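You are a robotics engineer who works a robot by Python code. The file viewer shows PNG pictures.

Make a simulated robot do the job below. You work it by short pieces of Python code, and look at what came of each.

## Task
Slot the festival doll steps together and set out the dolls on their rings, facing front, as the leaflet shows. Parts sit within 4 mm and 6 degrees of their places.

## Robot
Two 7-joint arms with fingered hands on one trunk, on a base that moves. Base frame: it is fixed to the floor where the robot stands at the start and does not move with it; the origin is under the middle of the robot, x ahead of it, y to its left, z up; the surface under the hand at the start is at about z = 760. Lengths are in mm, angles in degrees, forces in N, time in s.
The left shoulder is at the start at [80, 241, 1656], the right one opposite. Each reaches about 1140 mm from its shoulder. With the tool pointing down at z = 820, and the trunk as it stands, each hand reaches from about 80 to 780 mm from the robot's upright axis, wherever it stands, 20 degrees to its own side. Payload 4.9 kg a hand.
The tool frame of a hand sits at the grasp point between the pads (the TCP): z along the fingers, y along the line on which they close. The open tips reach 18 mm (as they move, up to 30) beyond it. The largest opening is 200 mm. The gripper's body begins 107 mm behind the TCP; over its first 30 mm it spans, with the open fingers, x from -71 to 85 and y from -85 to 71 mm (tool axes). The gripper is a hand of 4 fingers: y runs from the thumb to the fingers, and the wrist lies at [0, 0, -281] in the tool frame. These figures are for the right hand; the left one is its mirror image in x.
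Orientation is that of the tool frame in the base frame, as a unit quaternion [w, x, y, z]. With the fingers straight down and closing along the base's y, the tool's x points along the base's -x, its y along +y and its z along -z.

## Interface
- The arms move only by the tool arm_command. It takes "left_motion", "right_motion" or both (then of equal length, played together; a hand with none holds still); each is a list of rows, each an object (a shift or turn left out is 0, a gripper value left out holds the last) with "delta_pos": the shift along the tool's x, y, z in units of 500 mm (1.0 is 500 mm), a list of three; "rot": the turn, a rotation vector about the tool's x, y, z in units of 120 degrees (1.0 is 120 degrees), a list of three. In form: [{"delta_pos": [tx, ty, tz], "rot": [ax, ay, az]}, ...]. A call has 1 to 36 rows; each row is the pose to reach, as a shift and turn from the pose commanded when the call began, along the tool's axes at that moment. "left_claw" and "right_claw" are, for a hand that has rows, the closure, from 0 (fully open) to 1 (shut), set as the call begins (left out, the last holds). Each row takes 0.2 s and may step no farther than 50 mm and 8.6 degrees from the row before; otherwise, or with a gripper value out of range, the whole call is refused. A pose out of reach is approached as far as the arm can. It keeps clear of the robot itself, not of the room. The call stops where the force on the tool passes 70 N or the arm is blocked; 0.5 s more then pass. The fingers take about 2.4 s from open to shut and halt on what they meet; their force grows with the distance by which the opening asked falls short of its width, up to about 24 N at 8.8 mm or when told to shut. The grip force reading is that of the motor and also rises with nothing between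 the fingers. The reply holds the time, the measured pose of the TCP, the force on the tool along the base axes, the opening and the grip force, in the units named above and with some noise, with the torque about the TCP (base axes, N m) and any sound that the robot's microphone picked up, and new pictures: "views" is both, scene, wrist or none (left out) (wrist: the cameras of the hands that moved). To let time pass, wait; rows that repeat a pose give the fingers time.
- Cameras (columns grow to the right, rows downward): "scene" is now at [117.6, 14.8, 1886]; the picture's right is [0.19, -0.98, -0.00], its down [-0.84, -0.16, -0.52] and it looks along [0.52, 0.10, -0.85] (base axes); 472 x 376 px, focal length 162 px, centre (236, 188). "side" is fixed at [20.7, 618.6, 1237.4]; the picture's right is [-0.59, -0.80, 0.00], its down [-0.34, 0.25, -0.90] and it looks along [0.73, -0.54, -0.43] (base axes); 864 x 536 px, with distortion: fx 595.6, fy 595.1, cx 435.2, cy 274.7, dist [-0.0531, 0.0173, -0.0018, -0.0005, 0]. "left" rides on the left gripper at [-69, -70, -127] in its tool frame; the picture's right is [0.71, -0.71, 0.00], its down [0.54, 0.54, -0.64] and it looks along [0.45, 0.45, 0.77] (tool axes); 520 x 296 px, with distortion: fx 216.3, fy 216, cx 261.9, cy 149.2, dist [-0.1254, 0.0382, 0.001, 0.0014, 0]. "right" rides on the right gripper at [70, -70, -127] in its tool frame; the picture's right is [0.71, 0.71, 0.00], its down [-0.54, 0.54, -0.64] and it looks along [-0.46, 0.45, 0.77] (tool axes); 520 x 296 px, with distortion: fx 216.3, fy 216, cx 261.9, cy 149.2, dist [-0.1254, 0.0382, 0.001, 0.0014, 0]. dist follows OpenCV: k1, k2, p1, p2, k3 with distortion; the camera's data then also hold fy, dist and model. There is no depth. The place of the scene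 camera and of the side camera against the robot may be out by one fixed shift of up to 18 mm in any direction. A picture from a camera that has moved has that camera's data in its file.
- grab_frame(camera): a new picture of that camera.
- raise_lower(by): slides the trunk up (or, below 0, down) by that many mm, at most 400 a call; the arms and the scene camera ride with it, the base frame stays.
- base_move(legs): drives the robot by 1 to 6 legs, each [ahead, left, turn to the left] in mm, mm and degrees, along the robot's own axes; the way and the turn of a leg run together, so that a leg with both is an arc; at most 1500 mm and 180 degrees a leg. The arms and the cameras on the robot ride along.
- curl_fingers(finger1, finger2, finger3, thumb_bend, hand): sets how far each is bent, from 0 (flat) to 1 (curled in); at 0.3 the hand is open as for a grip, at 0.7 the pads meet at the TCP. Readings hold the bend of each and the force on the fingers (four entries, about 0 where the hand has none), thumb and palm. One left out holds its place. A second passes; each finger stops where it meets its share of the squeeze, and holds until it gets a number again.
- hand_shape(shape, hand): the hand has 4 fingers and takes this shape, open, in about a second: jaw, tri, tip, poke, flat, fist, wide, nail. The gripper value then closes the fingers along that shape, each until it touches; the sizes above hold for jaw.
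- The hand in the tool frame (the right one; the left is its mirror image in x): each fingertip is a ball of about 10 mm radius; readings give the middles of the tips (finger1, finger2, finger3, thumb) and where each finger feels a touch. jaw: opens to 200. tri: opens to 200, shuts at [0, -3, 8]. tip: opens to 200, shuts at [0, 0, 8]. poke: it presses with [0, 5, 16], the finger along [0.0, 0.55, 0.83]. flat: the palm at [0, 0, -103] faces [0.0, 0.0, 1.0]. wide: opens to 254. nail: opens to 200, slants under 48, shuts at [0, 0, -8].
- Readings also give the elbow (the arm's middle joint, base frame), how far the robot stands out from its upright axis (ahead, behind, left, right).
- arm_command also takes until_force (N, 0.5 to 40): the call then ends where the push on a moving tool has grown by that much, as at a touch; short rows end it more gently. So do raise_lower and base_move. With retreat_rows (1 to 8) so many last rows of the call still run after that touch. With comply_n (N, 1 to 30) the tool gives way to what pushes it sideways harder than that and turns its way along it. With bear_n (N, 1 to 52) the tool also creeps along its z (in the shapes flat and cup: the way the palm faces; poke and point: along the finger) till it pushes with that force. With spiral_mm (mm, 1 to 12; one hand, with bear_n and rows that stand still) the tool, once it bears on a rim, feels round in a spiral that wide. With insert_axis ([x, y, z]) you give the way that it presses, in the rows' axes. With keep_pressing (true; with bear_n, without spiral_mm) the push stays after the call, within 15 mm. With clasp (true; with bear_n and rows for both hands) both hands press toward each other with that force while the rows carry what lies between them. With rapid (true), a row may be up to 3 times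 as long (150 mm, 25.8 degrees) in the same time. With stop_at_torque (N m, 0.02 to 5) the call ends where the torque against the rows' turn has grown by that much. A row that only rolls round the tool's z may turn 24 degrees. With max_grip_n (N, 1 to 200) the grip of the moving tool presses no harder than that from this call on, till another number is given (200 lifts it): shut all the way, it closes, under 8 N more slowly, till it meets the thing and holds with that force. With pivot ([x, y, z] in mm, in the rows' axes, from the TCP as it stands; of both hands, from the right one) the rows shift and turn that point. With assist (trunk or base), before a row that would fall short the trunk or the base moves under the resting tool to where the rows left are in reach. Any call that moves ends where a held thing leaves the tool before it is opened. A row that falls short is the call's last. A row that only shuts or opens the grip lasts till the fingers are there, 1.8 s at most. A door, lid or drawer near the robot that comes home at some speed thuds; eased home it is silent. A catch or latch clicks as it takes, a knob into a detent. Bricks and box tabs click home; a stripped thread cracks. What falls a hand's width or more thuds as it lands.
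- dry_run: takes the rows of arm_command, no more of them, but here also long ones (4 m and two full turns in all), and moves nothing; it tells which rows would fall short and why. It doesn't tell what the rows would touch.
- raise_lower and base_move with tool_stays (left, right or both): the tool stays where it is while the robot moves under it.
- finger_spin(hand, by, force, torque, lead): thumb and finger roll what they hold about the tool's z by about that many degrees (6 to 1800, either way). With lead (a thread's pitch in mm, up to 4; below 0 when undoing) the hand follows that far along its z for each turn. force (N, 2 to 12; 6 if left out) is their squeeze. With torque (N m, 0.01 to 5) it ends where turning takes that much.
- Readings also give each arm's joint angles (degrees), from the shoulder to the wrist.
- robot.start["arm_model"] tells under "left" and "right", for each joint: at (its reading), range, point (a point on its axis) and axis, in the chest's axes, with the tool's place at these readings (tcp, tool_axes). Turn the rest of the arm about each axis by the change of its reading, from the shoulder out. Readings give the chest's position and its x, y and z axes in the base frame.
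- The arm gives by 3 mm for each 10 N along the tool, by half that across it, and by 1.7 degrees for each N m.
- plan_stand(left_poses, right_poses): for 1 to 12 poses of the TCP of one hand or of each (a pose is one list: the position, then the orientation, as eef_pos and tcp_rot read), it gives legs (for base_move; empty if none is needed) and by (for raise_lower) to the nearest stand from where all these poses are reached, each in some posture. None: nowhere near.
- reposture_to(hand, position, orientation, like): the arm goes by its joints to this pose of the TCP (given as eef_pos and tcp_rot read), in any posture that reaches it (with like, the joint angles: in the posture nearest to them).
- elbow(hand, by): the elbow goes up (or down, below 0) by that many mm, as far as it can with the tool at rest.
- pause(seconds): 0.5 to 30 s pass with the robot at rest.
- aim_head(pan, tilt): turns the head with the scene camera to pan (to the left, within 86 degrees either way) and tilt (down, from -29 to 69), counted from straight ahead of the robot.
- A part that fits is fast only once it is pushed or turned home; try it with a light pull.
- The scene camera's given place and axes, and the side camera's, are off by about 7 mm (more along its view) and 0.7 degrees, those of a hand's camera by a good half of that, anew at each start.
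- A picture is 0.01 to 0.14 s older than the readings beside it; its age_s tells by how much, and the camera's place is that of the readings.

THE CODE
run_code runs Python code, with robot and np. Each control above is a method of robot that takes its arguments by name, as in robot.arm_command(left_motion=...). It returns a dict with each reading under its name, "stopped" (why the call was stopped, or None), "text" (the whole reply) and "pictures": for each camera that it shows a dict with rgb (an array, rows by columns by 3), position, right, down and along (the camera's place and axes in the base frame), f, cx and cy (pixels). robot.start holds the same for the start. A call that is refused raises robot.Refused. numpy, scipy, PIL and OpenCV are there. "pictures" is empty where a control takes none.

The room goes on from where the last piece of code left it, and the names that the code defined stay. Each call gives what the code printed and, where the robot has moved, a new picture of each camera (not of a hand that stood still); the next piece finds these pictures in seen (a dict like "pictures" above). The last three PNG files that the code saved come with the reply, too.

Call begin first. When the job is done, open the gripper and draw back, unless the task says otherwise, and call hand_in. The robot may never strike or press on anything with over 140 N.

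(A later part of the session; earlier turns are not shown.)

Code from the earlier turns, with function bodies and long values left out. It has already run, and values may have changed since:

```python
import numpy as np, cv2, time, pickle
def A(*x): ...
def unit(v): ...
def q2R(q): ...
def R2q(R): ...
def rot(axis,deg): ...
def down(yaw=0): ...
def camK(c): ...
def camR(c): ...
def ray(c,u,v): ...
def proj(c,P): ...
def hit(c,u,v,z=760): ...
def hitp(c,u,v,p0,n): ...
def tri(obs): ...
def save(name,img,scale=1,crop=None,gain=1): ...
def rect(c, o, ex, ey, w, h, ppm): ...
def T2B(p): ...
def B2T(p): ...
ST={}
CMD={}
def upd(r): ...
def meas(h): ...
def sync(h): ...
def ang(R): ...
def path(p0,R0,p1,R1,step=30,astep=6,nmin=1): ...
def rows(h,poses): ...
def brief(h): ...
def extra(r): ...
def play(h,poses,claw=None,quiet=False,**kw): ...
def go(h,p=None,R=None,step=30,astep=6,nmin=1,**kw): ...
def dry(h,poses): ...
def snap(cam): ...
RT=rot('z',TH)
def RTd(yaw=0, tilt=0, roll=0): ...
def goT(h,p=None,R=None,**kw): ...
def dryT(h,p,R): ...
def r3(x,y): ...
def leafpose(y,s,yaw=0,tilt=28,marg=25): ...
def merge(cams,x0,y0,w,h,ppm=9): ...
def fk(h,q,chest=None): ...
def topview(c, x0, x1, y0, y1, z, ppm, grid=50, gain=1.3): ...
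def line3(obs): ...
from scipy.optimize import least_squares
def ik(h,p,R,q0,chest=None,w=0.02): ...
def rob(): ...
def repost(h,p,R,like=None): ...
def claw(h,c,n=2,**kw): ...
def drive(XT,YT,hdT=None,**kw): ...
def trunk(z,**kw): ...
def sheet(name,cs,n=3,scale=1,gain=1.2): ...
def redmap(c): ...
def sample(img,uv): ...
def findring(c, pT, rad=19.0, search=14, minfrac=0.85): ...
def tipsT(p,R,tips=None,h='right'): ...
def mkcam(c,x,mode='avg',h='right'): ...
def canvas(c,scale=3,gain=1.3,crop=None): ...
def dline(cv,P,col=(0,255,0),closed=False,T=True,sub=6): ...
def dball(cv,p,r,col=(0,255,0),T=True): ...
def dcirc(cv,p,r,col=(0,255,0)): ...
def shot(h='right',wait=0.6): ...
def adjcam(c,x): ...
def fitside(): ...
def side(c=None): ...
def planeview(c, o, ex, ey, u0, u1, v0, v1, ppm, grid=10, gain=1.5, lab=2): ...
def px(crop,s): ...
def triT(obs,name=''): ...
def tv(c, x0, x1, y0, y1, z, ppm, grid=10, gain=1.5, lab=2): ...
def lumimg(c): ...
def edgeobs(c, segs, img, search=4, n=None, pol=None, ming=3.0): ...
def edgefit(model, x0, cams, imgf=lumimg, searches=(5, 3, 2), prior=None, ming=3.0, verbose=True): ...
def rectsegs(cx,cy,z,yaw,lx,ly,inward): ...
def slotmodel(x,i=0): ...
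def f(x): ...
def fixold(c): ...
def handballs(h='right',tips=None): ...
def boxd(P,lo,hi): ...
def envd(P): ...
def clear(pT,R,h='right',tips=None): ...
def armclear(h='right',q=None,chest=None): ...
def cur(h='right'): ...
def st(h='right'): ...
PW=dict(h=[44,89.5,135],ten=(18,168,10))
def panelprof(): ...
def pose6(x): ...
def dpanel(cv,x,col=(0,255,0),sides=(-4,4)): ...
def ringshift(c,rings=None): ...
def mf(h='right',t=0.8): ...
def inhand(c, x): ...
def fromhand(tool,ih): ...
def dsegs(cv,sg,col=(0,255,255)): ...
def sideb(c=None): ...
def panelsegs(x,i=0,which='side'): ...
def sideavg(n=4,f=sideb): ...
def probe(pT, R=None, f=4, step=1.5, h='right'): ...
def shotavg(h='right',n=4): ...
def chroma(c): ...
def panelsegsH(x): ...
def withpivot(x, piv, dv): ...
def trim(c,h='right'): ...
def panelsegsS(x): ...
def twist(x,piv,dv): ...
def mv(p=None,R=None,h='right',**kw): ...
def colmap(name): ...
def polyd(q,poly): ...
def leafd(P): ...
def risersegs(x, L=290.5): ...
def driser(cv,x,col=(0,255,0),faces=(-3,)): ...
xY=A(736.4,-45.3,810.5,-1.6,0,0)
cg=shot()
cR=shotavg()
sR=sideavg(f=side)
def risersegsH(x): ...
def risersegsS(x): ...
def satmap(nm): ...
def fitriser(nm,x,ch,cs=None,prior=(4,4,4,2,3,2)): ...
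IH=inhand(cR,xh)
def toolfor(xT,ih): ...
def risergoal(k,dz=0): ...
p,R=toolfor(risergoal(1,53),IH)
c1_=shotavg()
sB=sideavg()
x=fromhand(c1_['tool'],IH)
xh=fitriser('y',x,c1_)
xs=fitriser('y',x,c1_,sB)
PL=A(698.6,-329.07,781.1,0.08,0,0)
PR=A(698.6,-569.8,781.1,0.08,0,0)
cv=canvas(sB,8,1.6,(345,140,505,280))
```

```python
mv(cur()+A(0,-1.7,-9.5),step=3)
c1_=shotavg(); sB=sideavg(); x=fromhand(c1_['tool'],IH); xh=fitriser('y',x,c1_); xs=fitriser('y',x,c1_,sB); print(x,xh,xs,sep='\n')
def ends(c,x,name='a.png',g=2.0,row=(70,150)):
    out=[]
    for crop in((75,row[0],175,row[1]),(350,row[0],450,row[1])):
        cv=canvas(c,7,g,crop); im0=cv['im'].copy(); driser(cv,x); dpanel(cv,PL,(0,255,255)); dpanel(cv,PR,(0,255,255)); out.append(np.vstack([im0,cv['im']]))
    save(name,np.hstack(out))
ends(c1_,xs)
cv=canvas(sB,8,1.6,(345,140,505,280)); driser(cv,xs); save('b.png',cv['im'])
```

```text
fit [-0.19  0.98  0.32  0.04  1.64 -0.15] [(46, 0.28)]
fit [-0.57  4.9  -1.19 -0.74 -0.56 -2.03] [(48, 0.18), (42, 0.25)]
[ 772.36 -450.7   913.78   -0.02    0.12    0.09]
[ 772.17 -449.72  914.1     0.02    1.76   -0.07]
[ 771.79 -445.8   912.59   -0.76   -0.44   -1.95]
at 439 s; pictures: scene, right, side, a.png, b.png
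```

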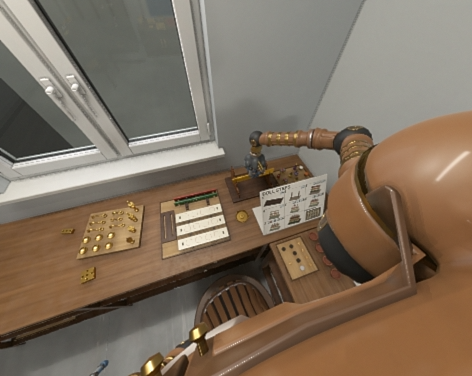

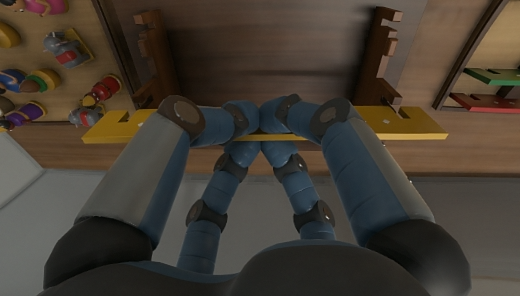

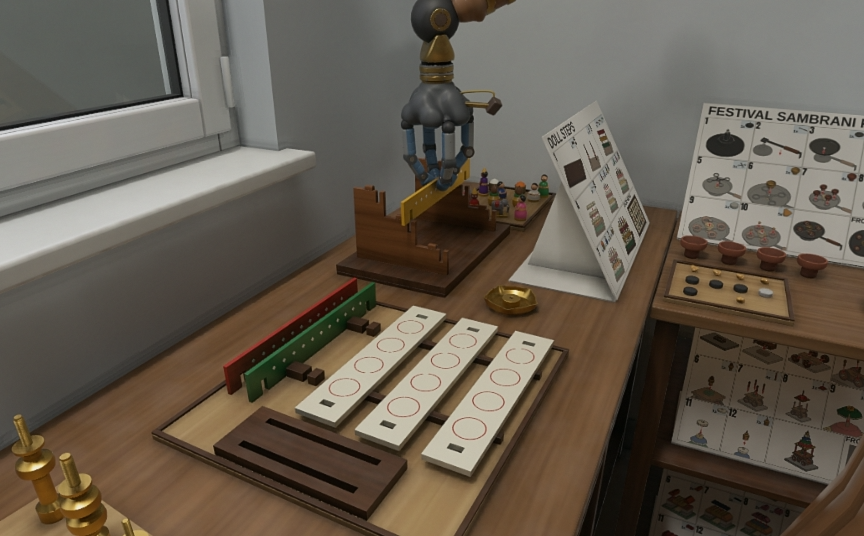

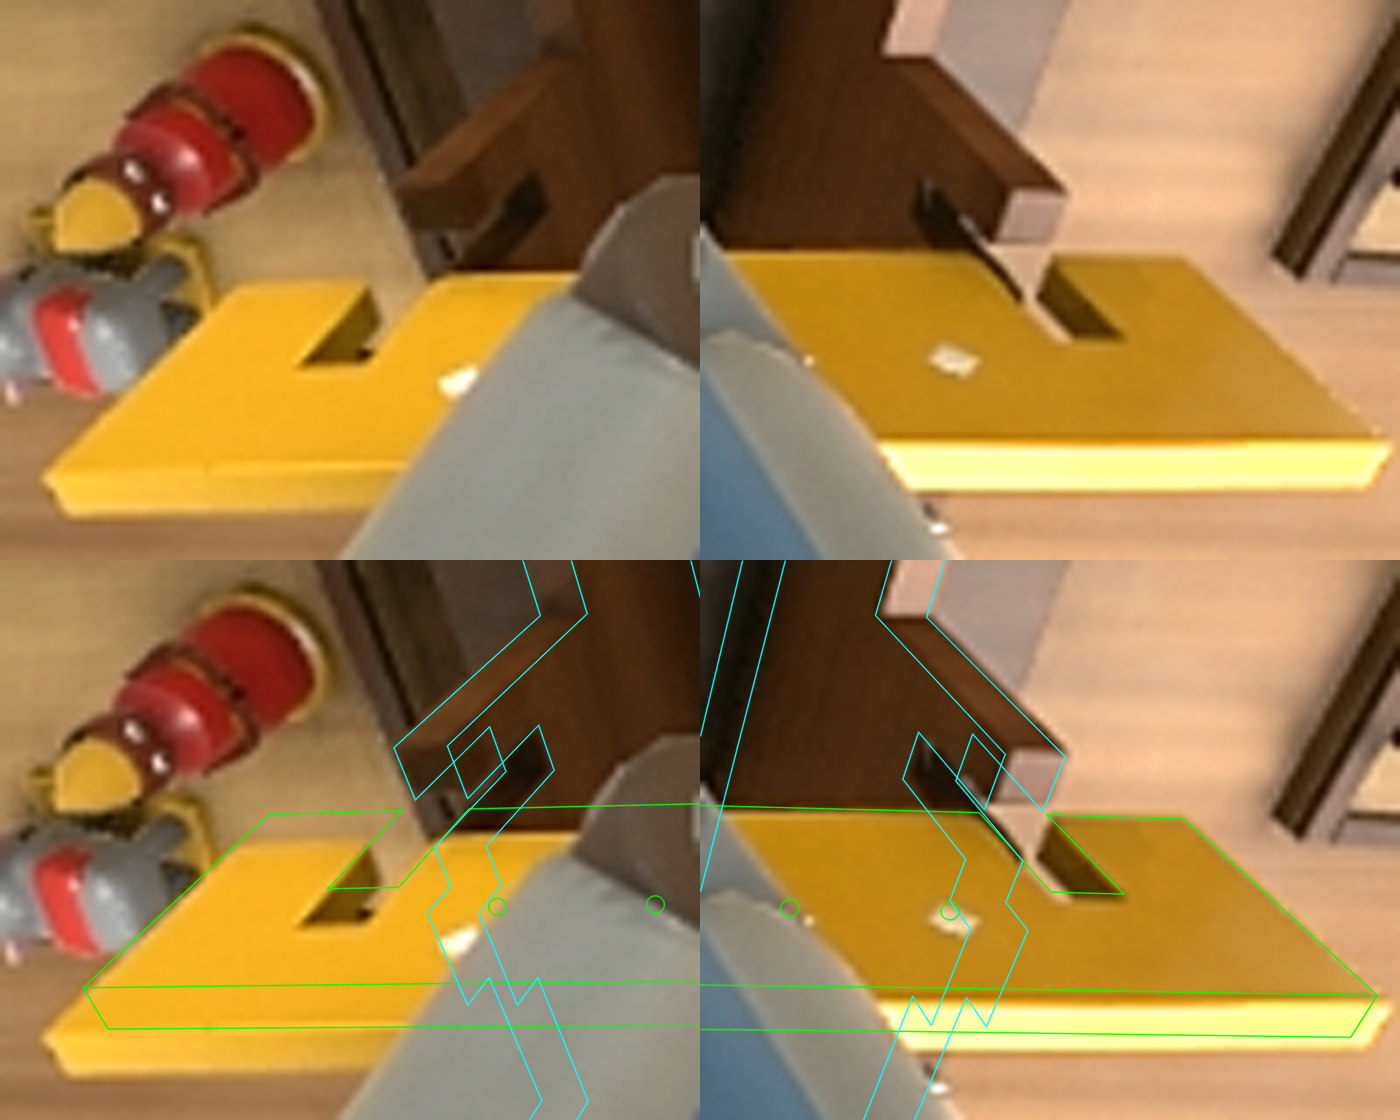

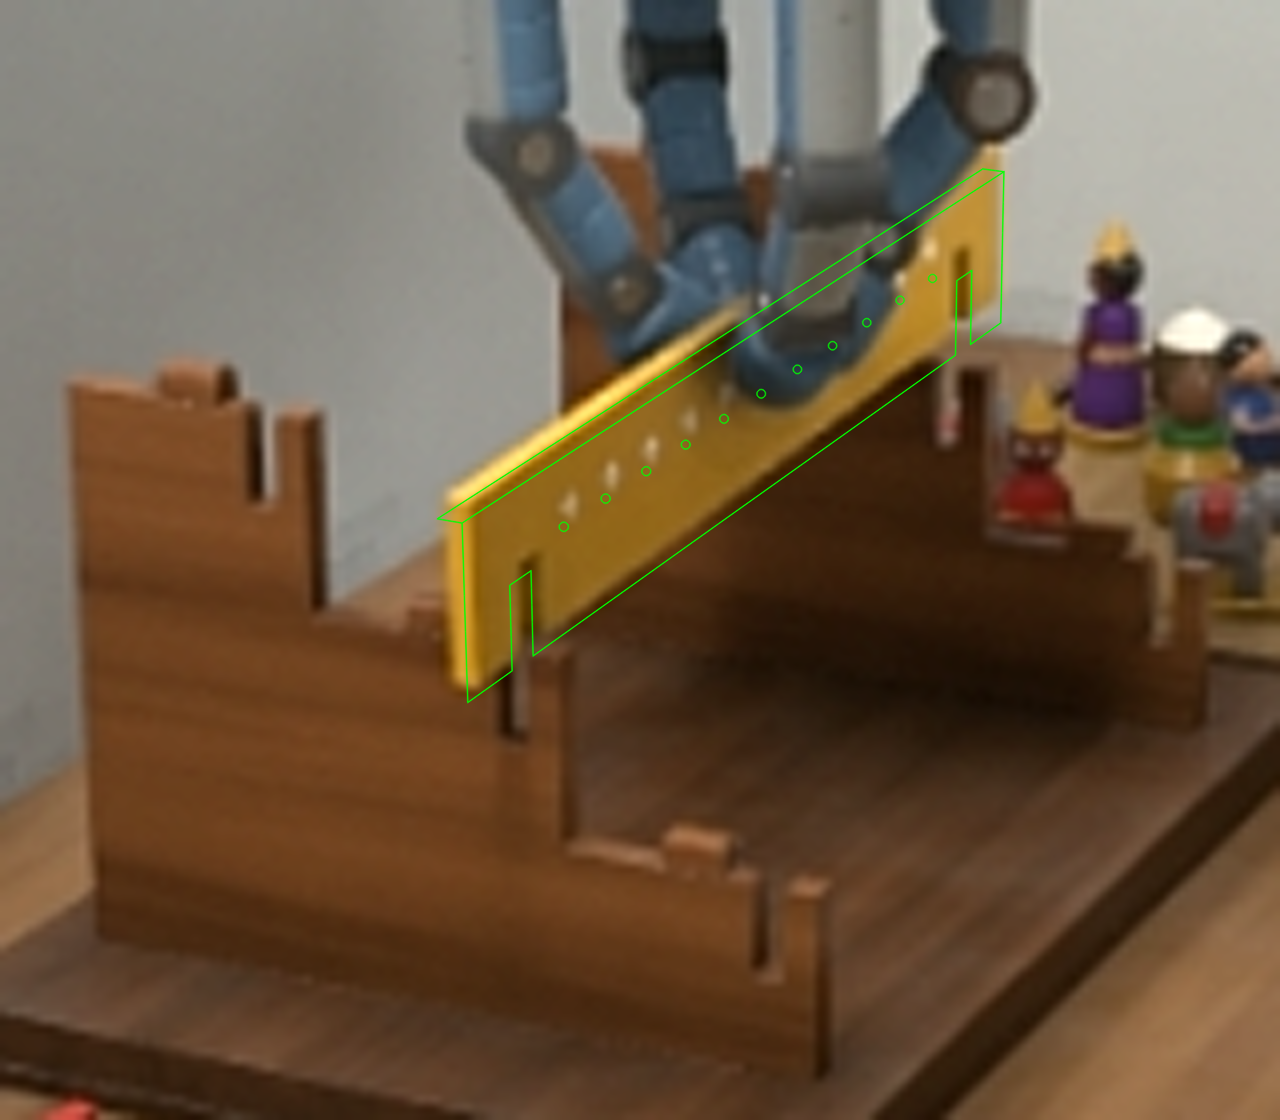

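```python
def ptfit(x0,obs,prior=(6,6,6,3,4,3),free=None):
    # obs: (cam, point in part frame, pixel, sigma)
    def f(v):
        o_,R=pose6(x0+v); return np.r_[np.concatenate([(proj(c,T2B(o_+R@A(p)))-A(uv))/s for c,p,uv,s in obs]),v/A(prior)]
    s=least_squares(f,np.zeros(6),loss='soft_l1'); print('ptfit',x0+s.x,'res',np.round(s.fun[:-6],1).tolist()); return x0+s.x
pl_=px((75,70),7); pr_=px((350-100,70),7); ps_=px((345,140),8); L=145.2
oh=[((-3,-L,0),pl_(43,478)),((3,-L,0),pl_(70,518)),((-3,-L,-41),pl_(238,285)),((-3,-125.2,-41),pl_(373,284)),((-3,-125.2,-21),pl_(298,368)),((-3,-115.5,-21),pl_(370,367)),((-3,-115.5,-41),pl_(440,277)),
    ((-3,L,0),pr_(1391,440)),((3,L,0),pr_(1365,490)),((-3,L,-41),pr_(1185,258)),((-3,125.2,-41),pr_(1050,256)),((-3,125.2,-21),pr_(1126,342)),((-3,115.5,-21),pr_(1063,343)),((-3,115.5,-41),pr_(980,255))]
os_=[((3,L,0),ps_(446,494)),((-3,L,0),ps_(467,499)),((-3,L,-41),ps_(476,687)),((-3,-L,0),ps_(1000,149)),((-3,-L,-41),ps_(998,303)),((-3,100,-16),ps_(569,507)),((-3,80,-16),ps_(611,476)),((-3,60,-16),ps_(651,448)),((-3,40,-16),ps_(690,420)),((-3,-100,-16),ps_(929,249))]
x1=ptfit(x,[(c1_,p,uv,0.5) for p,uv in oh])
x2_=ptfit(x,[(c1_,p,uv,0.5) for p,uv in oh]+[(sB,p,uv,0.5) for p,uv in os_])
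zt=781.1+89.5
for uv in [pl_(397,183),pl_(445,185),pl_(463,231),pl_(415,229),pr_(1010,191),pr_(1067,191),pr_(998,243),pr_(1050,243)]: print(B2T(hit(c1_,*uv,zt)))
for xx in (x1,x2_):
    o_,R=pose6(xx); print([o_+R@A(0,s*120.35,-41) for s in(-1,1)])
```

```text
ptfit [ 772.19 -445.83  917.49   -0.41    0.2    -3.03] res [0.8, -0.4, 0.8, -0.1, -1.1, 1.1, -0.4, -0.3, -0.5, -0.1, -0.2, -0.6, -0.1, 0.9, -0.4, 0.7, -0.8, -1.7, 1.0, 0.6, 0.3, 0.6, 1.5, -0.5, -1.3, -1.0, 0.8, 0.6]
ptfit [ 772.33 -447.34  917.58   -0.05    0.41   -2.39] res [1.3, -0.6, 1.4, -0.5, -0.4, 1.2, -0.5, -0.2, -0.8, -0.1, -0.9, -0.6, -0.5, 1.0, -0.1, 1.6, -0.5, -0.7, 1.8, 0.6, 0.3, 0.6, 1.2, -0.1, -2.0, -0.6, 0.5, 0.6, -0.2, 1.5, 0.8, 1.1, 0.7, -0.9, -0.6, -0.8, -0.2, -1.5, 0.4, -0.2, 0.1, 0.4, -0.0, 0.4, -0.2, 0.6, 0.1, 1.1]
[ 760.01 -572.94  870.6 ]
[ 760.52 -565.96  870.6 ]
[ 767.48 -565.91  870.6 ]
[ 766.99 -573.02  870.6 ]
[ 760.2  -332.44  870.6 ]
[ 759.89 -324.92  870.6 ]
[ 767.64 -331.4   870.6 ]
[ 767.37 -324.38  870.6 ]
[array([ 771.19, -568.18,  882.92]), array([ 772.88, -327.83,  870.18])]
[array([ 771.96, -569.29,  881.63]), array([ 772.11, -328.8 ,  871.6 ])]
at 439 s; pictures: none, as the robot has not moved
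```

```python
def correct(xnow,xgoal,h='right',**kw):
    # move the hand so that the held part goes from xnow to xgoal
    o0,R0=pose6(xnow); o1,R1=pose6(xgoal); D=R1@R0.T
    p=o1+D@(cur(h)-o0); R=RT@D@RT.T@CMD[h][1]
    return mv(p,R,h,**kw)
IH=inhand(c1_,x2_)
correct(x2_,A(771.7,-448.9,914.5,0.08,0,0),step=3)
c1_=shotavg(); sB=sideavg(); x=fromhand(c1_['tool'],IH); print(x)
ends(c1_,x)
cv=canvas(sB,8,1.6,(345,140,505,280)); driser(cv,x); save('b.png',cv['im'])
```

```text
[ 771.53 -449.38  914.28    0.03   -0.2    -0.16]
at 441 s; pictures: scene, right, side, a.png, b.png
```

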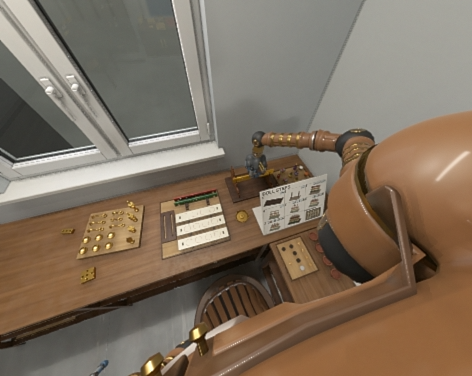

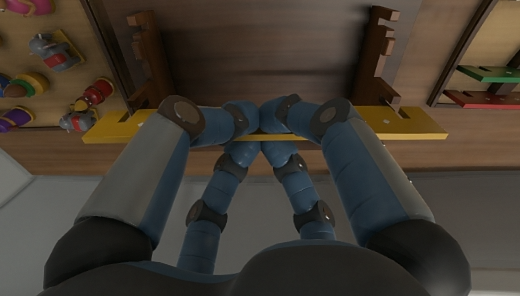

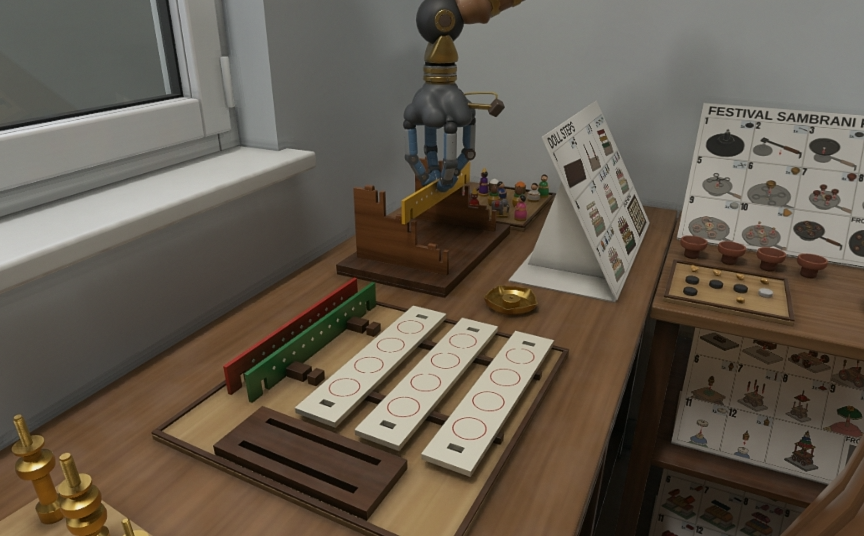

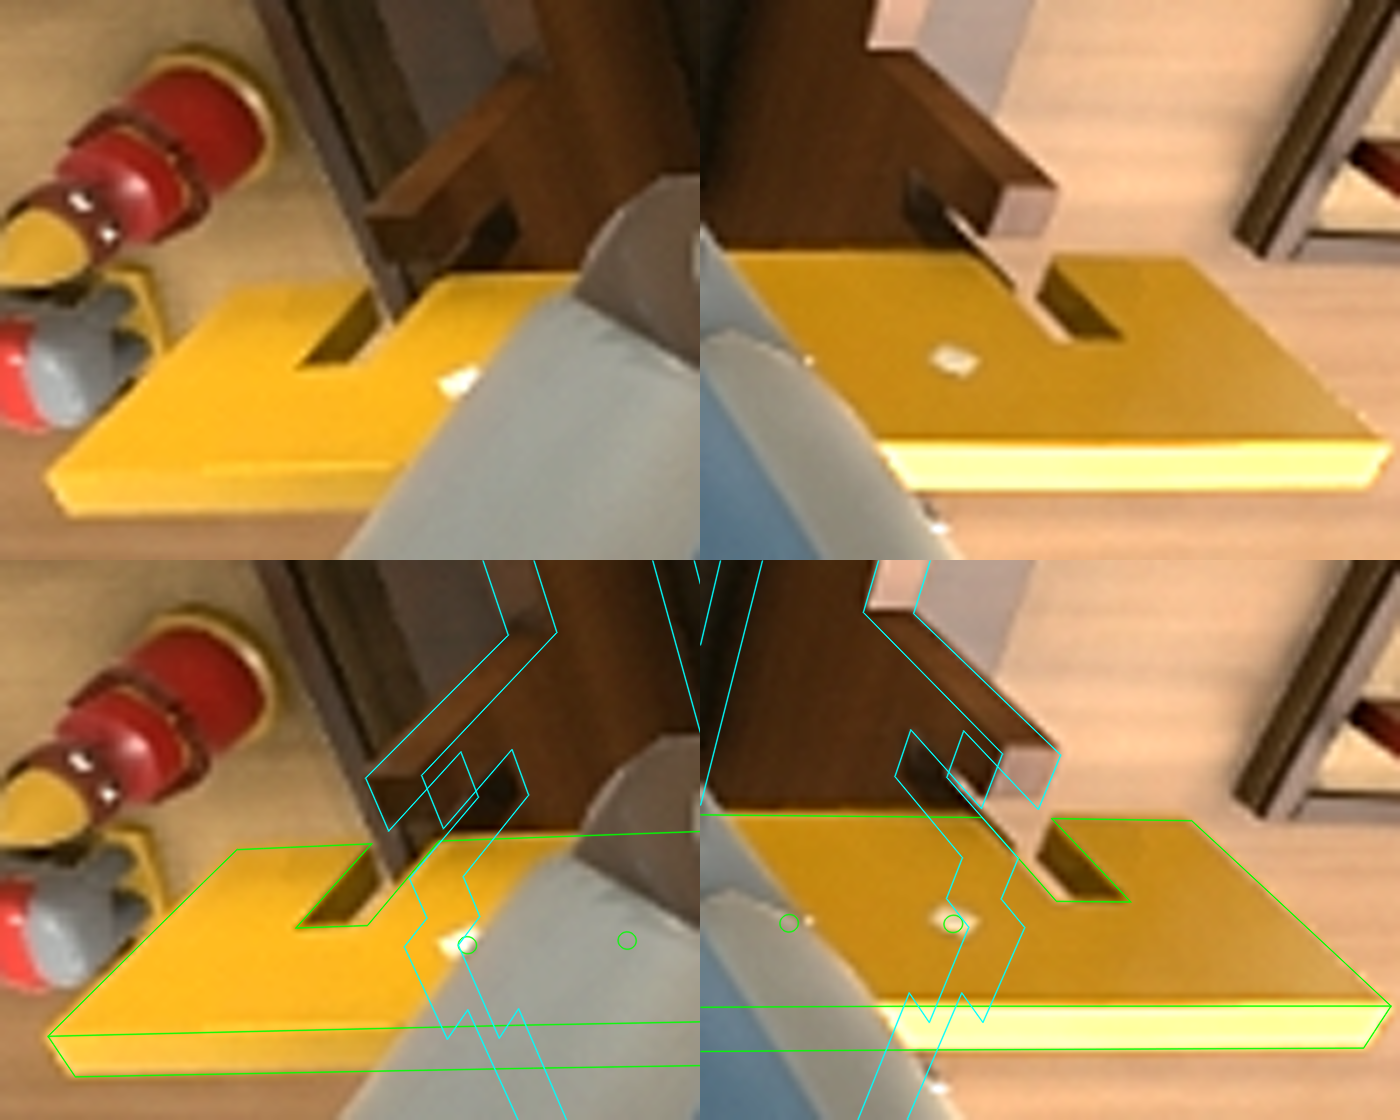

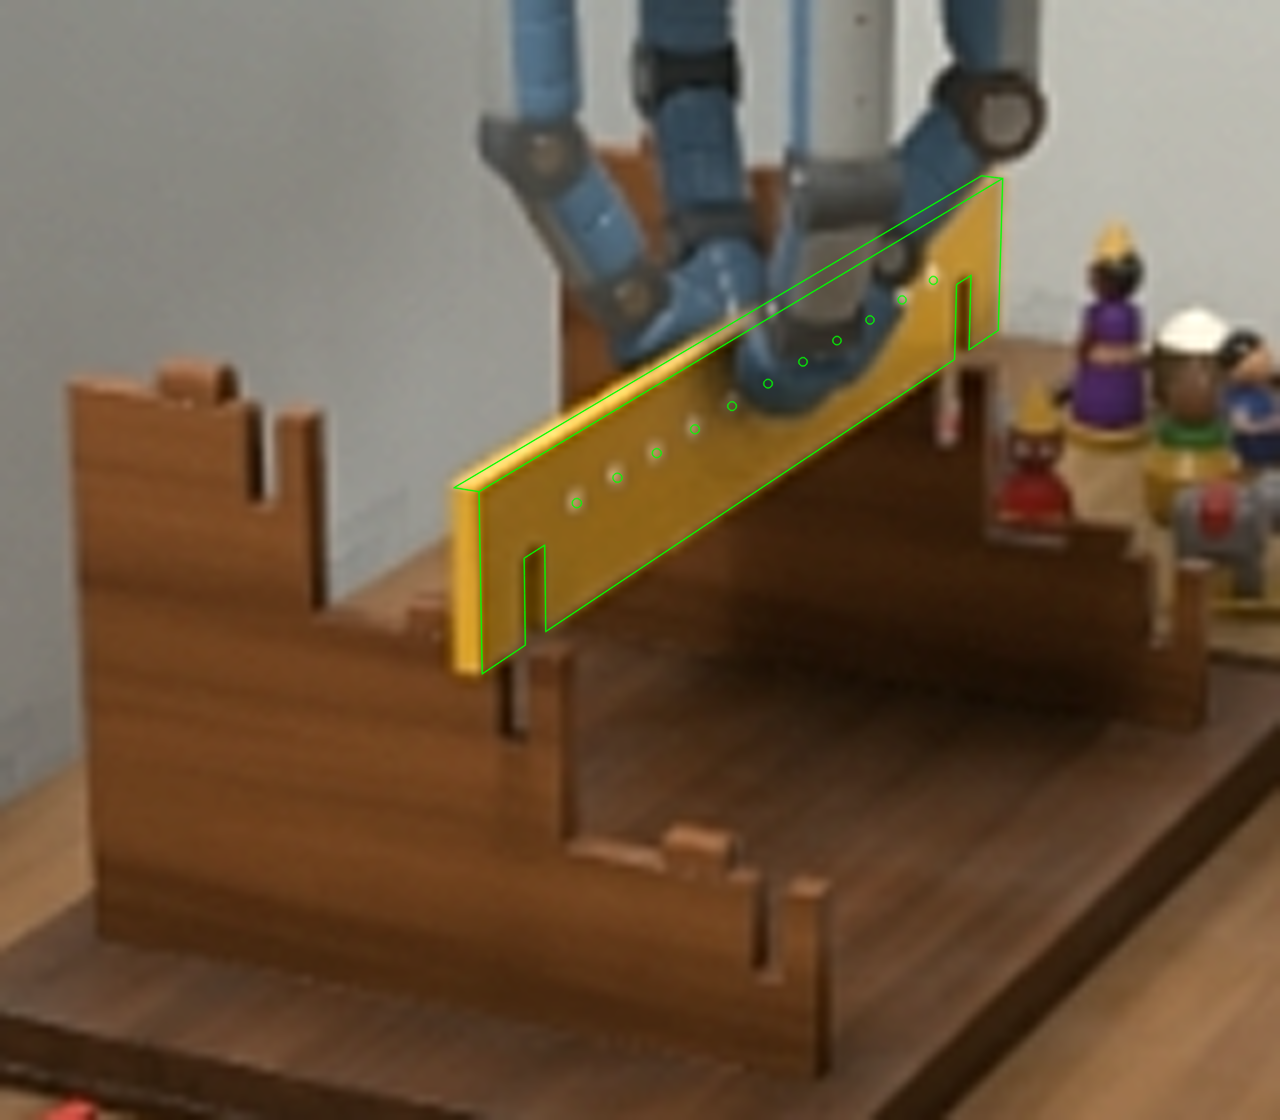

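```python
z0=cur()[2]; print(z0)
h_=probe(cur()+A(0,0,-48),f=3,step=1.5); print('sunk',z0-cur()[2],mf())
c1_=shotavg(); sB=sideavg(); x=fromhand(c1_['tool'],IH); print(x)
ends(c1_,x)
cv=canvas(sB,8,1.6,(345,140,505,280)); driser(cv,risergoal(1)); save('b.png',cv['im'])
```

```text
911.5164373639664
probe HIT [ 771.67 -450.62  868.6 ] F [ 0.25 -0.59  2.  ] tq [ 0.    0.   -0.04] []
sunk 42.91643736396634 [ 0.14 -0.1   1.42]
[ 771.38 -449.18  869.48   -0.01   -0.2    -0.09]
at 449 s; pictures: scene, right, side, a.png, b.png
```

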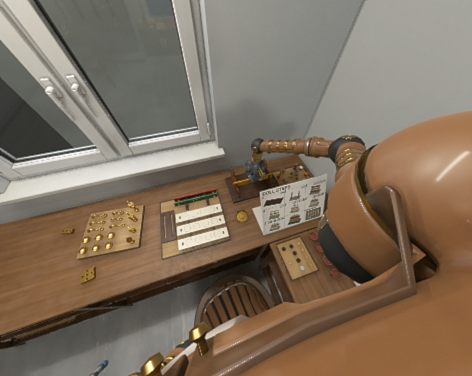

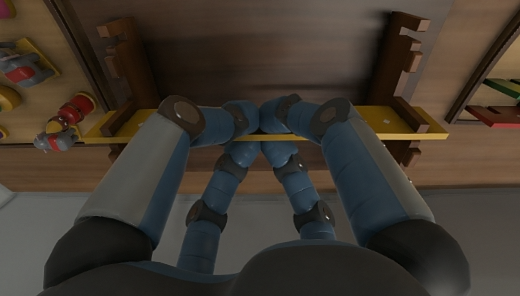

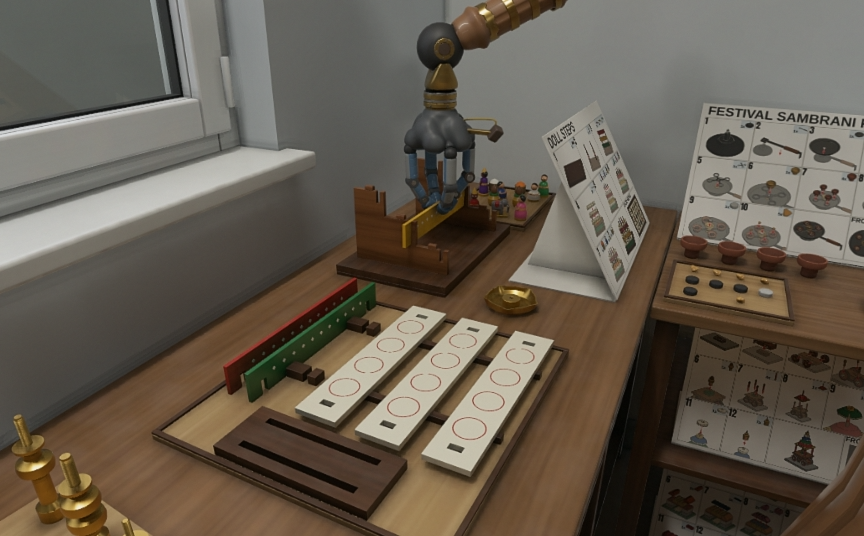

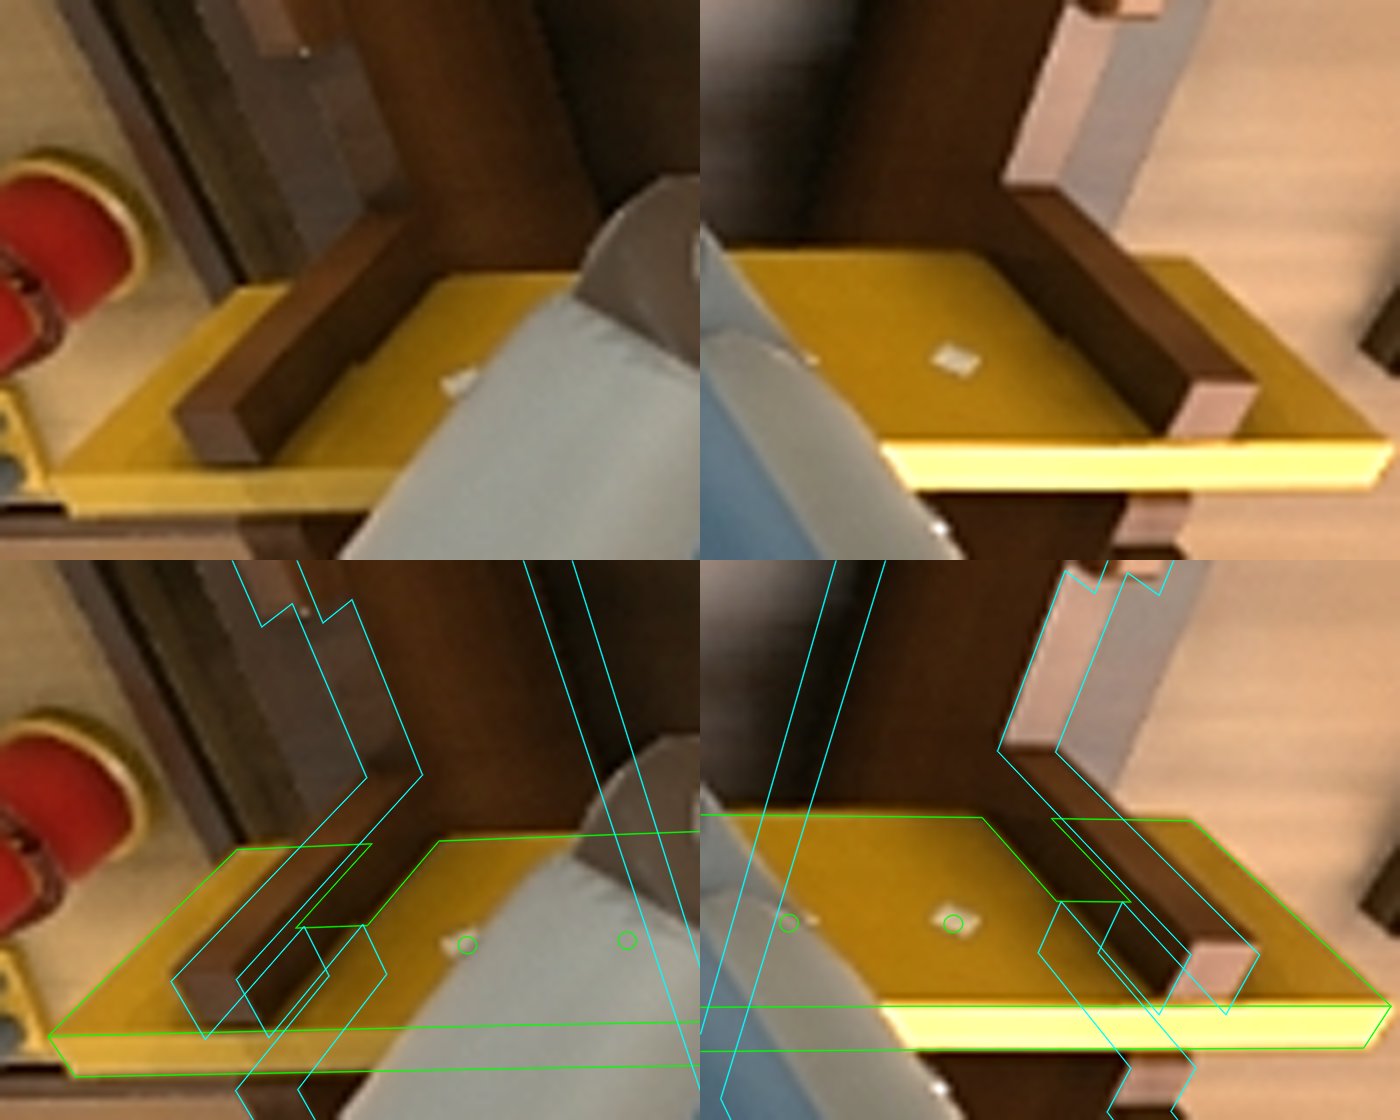

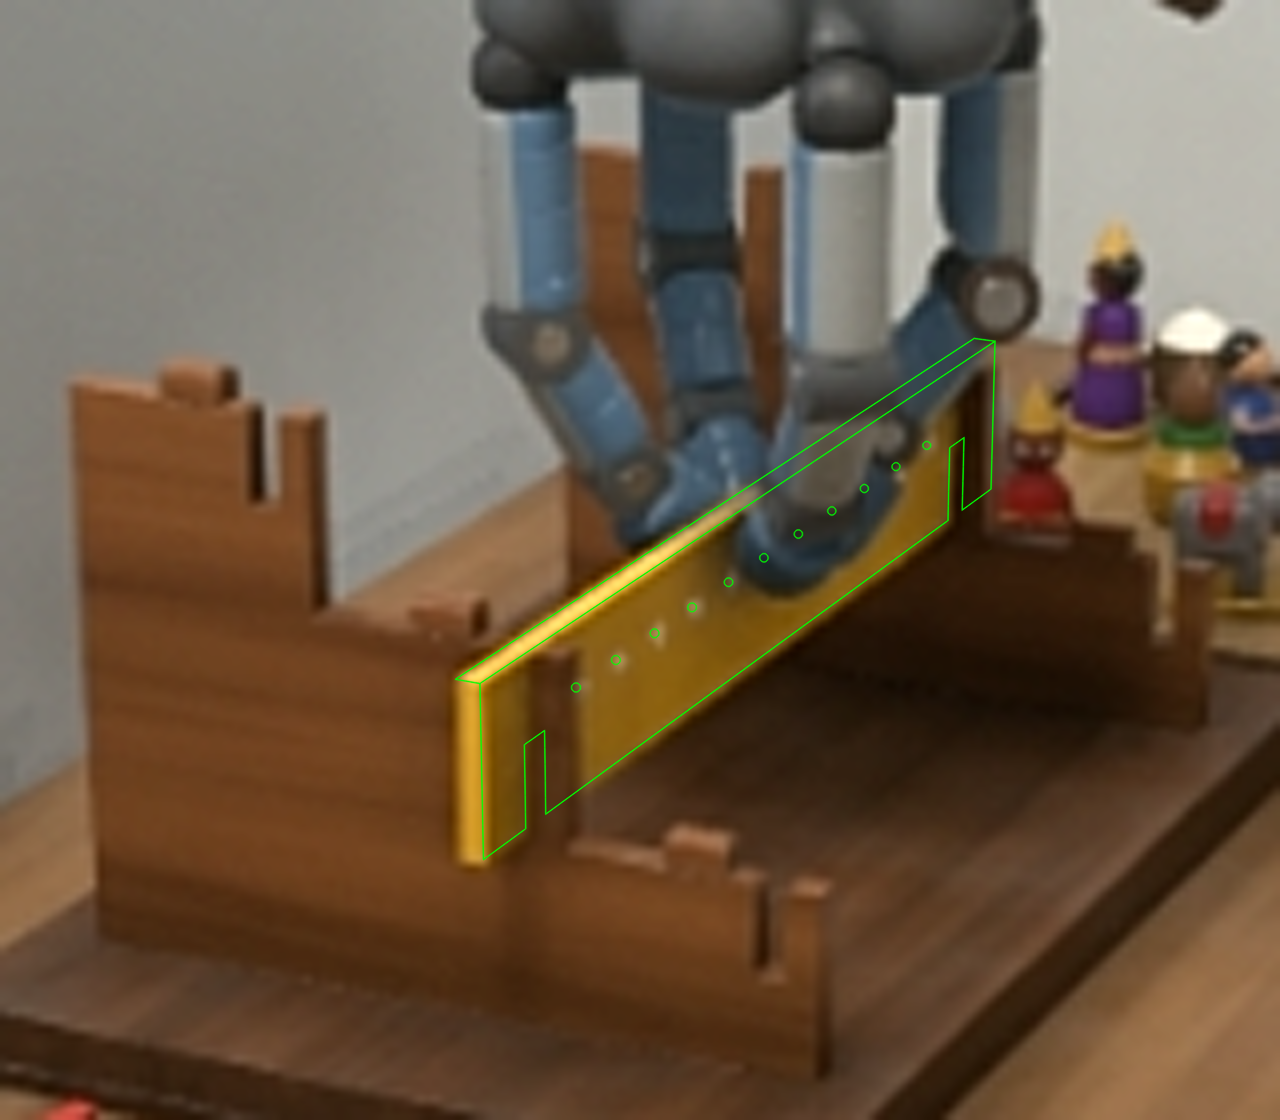

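```python
IHy=IH; hand_y=(c1_,cur().copy(),CMD['right'][1].copy())
claw('right',0.86,n=3,quiet=True); mv(cur()+A(0,0,40),step=10); mv((772,-449,985))
claw('right',0.88,quiet=True)
def pickriser(X,Y,z=811.5):
    mv((X,Y,985),RTd(-46.6)); mv((X,Y,832),step=25); c=shot(); print(B2T(c['tool'][0]))
    probe((X,Y,z),f=3,step=2)
    claw('right',1.0,n=4,max_grip_n=16,quiet=True); st()
    probe(cur()+A(0,0,20),f=8,step=3); print(mf(t=.5))
    mv(cur()+A(0,0,45),step=10)
    return shotavg(),sideavg(f=side)
cR,sR=pickriser(771.4,-46.2)
x=fromhand(cR['tool'],IHy); print(x)
ends(cR,x,g=2.2)
cv=canvas(sR,7,1.6,(230,220,390,370)); driser(cv,x); save('b.png',cv['im'])
```

```text
[770.08 -47.04 830.16]
probe free [770.82 -47.09 811.2 ] F [-0.22  0.23  0.5 ] tq [-0.04 -0.03  0.  ] []
right t=464.4 T=[771.05 -45.17 810.2 ] F_T=[-0.28 -0.53 -0.8 ] w=11.4 gf=16.3 J=[22.1, 61.8, -106.6, 62.5, 70.1, -63.7, 17.9] elbT=[ 556.72 -347.09 1289.1 ] stop=None
   cmd [771.4 -46.2 811.5] tips [[11.7, -2.7, 6.6], [-2.9, 12.6, 7.3], [-12.9, 1.9, 7.7], [0.0, -13.0, 6.9]] ff [13.0, 14.5, 15.8, 0.0, 15.8, 0.0] tq [ 0.04  0.01 -0.04] {'right_touch': [[5.3, 1.1, 5.9], [1.2, 7.9, 7.4], [-8.2, -0.8, 7.1], [-3.1, -8.3, 6.5]]}
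probe free [772.14 -46.09 831.  ] F [ 0.35 -0.41  0.7 ] tq [ 0.    0.01 -0.04] []
[-0.11 -0.08 -0.78]
[770.8  -45.25 878.92  -0.11  -0.52   0.  ]
at 469 s; pictures: scene, right, side, a.png, b.png
```

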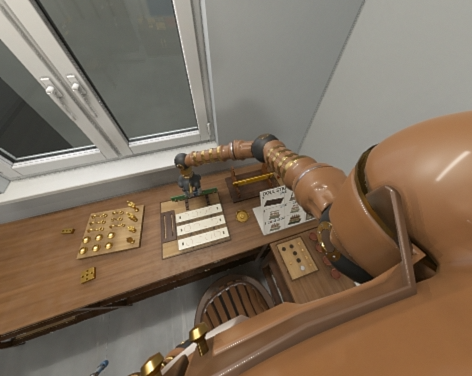

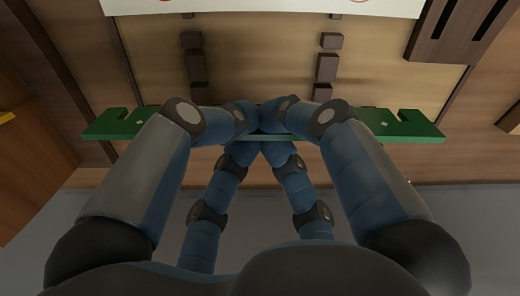

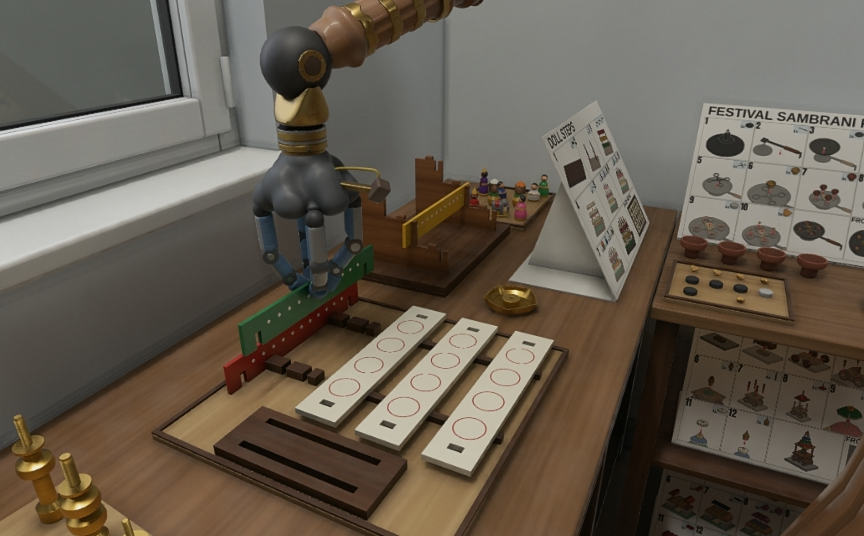

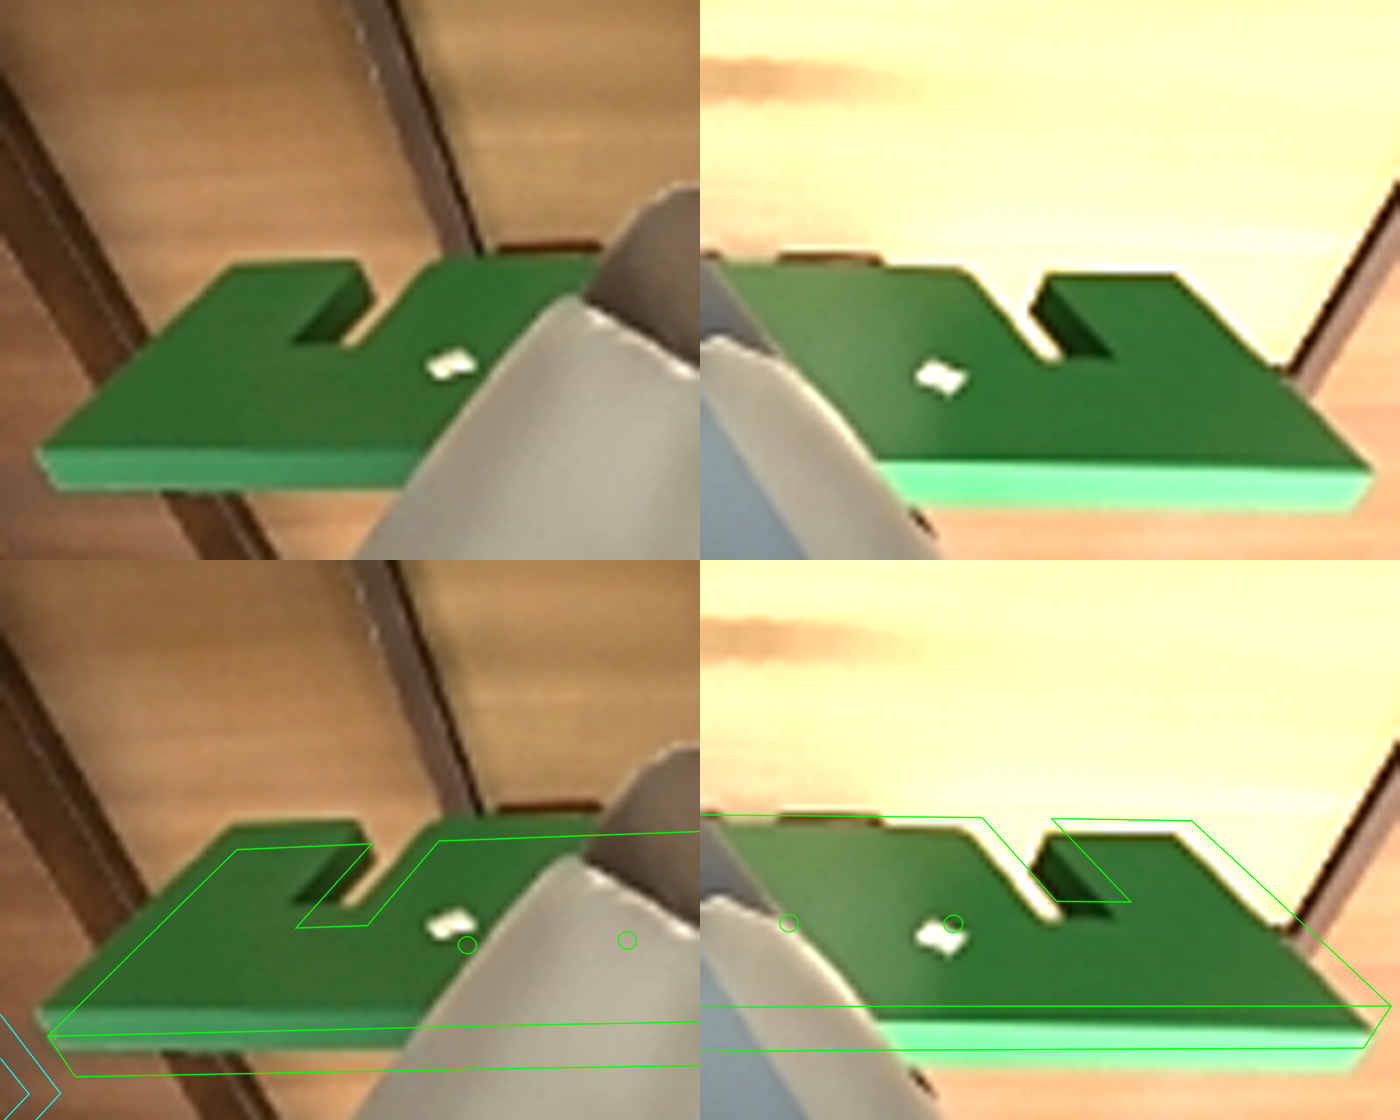

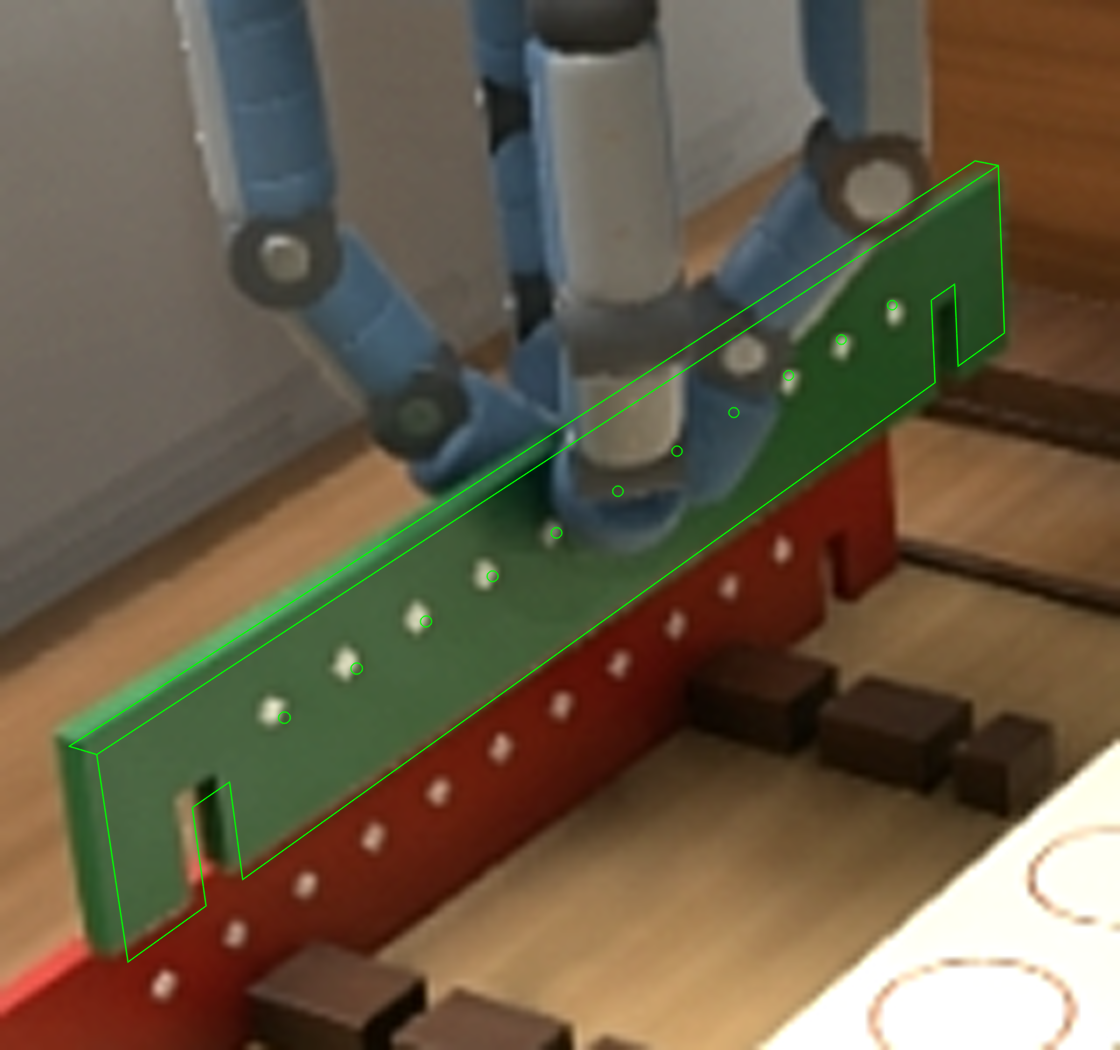

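```python
HP=[(-3,-L,0),(3,-L,0),(-3,-L,-41),(-3,-125.2,-41),(-3,-125.2,-21),(-3,-115.5,-21),(-3,-115.5,-41),(-3,-100,-15.7)]
def handobs(c,left,right):
    o=[]
    for p,uv in zip(HP,left):
        if uv is not None: o.append((c,p,pl_(*uv),0.5))
    for p,uv in zip(HP,right):
        if uv is not None: o.append((c,(p[0],-p[1],p[2]),pr_(*uv),0.5))
    return o
oh=handobs(cR,[(36,452),(57,491),(228,265),(358,260),(287,345),(352,348),(432,260),(451,365)],[(1374,468),(1350,512),(1178,272),(1045,271),(1115,358),(1048,360),(968,267),(942,378)])
ps2=px((230,220),7)
os_=[(sR,(-3,y,-15.7),ps2(*uv),0.8) for y,uv in [(100,(272,711)),(80,(346,663)),(60,(417,617)),(40,(485,574)),(-60,(790,381)),(-80,(842,346)),(-100,(895,311))]]
x1=ptfit(x,oh,prior=(6,6,6,3,2,1)); x2_=ptfit(x,oh+os_,prior=(6,6,6,3,2,1))
IH=inhand(cR,x2_)
goal=A(709.6,-449.1,781.1+44+44,0.08,0,0)
p,R=toolfor(goal,IH); print(p,clear(p,R),clear(p+A(0,0,-45),R))
mv((771,-46,985)); mv((738,p[1],985),R); mv((735,p[1],890),step=15); mv((p[0],p[1],p[2]+8),step=10); mv(p,step=4)
c1_=shotavg(); sB=sideavg(); x=fromhand(c1_['tool'],IH); print(x,armclear())
ends(c1_,x)
cv=canvas(sB,8,1.6,(375,170,535,300)); driser(cv,x); dpanel(cv,PL,(0,255,255),sides=(4,)); save('b.png',cv['im'])
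```

```text
ptfit [770.72 -47.11 878.71  -0.95   0.22   0.67] res [-0.7, -0.3, 1.1, 0.1, -0.5, -0.1, 0.8, 0.4, -1.1, 0.2, 0.8, -1.0, -1.2, -0.0, 0.5, 0.8, 0.2, 0.1, -1.0, -0.7, 1.5, 1.2, -0.7, 0.0, 1.0, -0.1, -1.1, -1.2, 1.4, 0.5, -0.3, 0.0]
ptfit [770.89 -45.92 878.56  -1.27   0.22   0.21] res [-0.5, -0.1, 1.2, 0.4, -0.6, -0.2, 1.2, 0.3, -0.5, 0.2, 1.7, -1.0, -0.5, -0.2, 1.9, 0.8, -0.5, -0.0, -1.6, -0.9, 0.8, 1.5, -0.8, 0.4, 1.1, 0.1, -0.8, -1.1, 1.6, 0.9, 0.6, 0.2, 1.0, 0.1, 1.0, 0.1, 1.0, 0.1, 1.1, -0.1, 0.9, -0.9, 1.3, -0.9, 1.2, -0.7]
[ 710.33 -450.57  866.18] (15.974870257641413, 'leaf') (26.398719417930188, 'leaf')
[ 709.49 -448.47  868.     -0.2     0.18    0.19] (126, 'leaf')
at 479 s; pictures: scene, right, side, a.png, b.png
```

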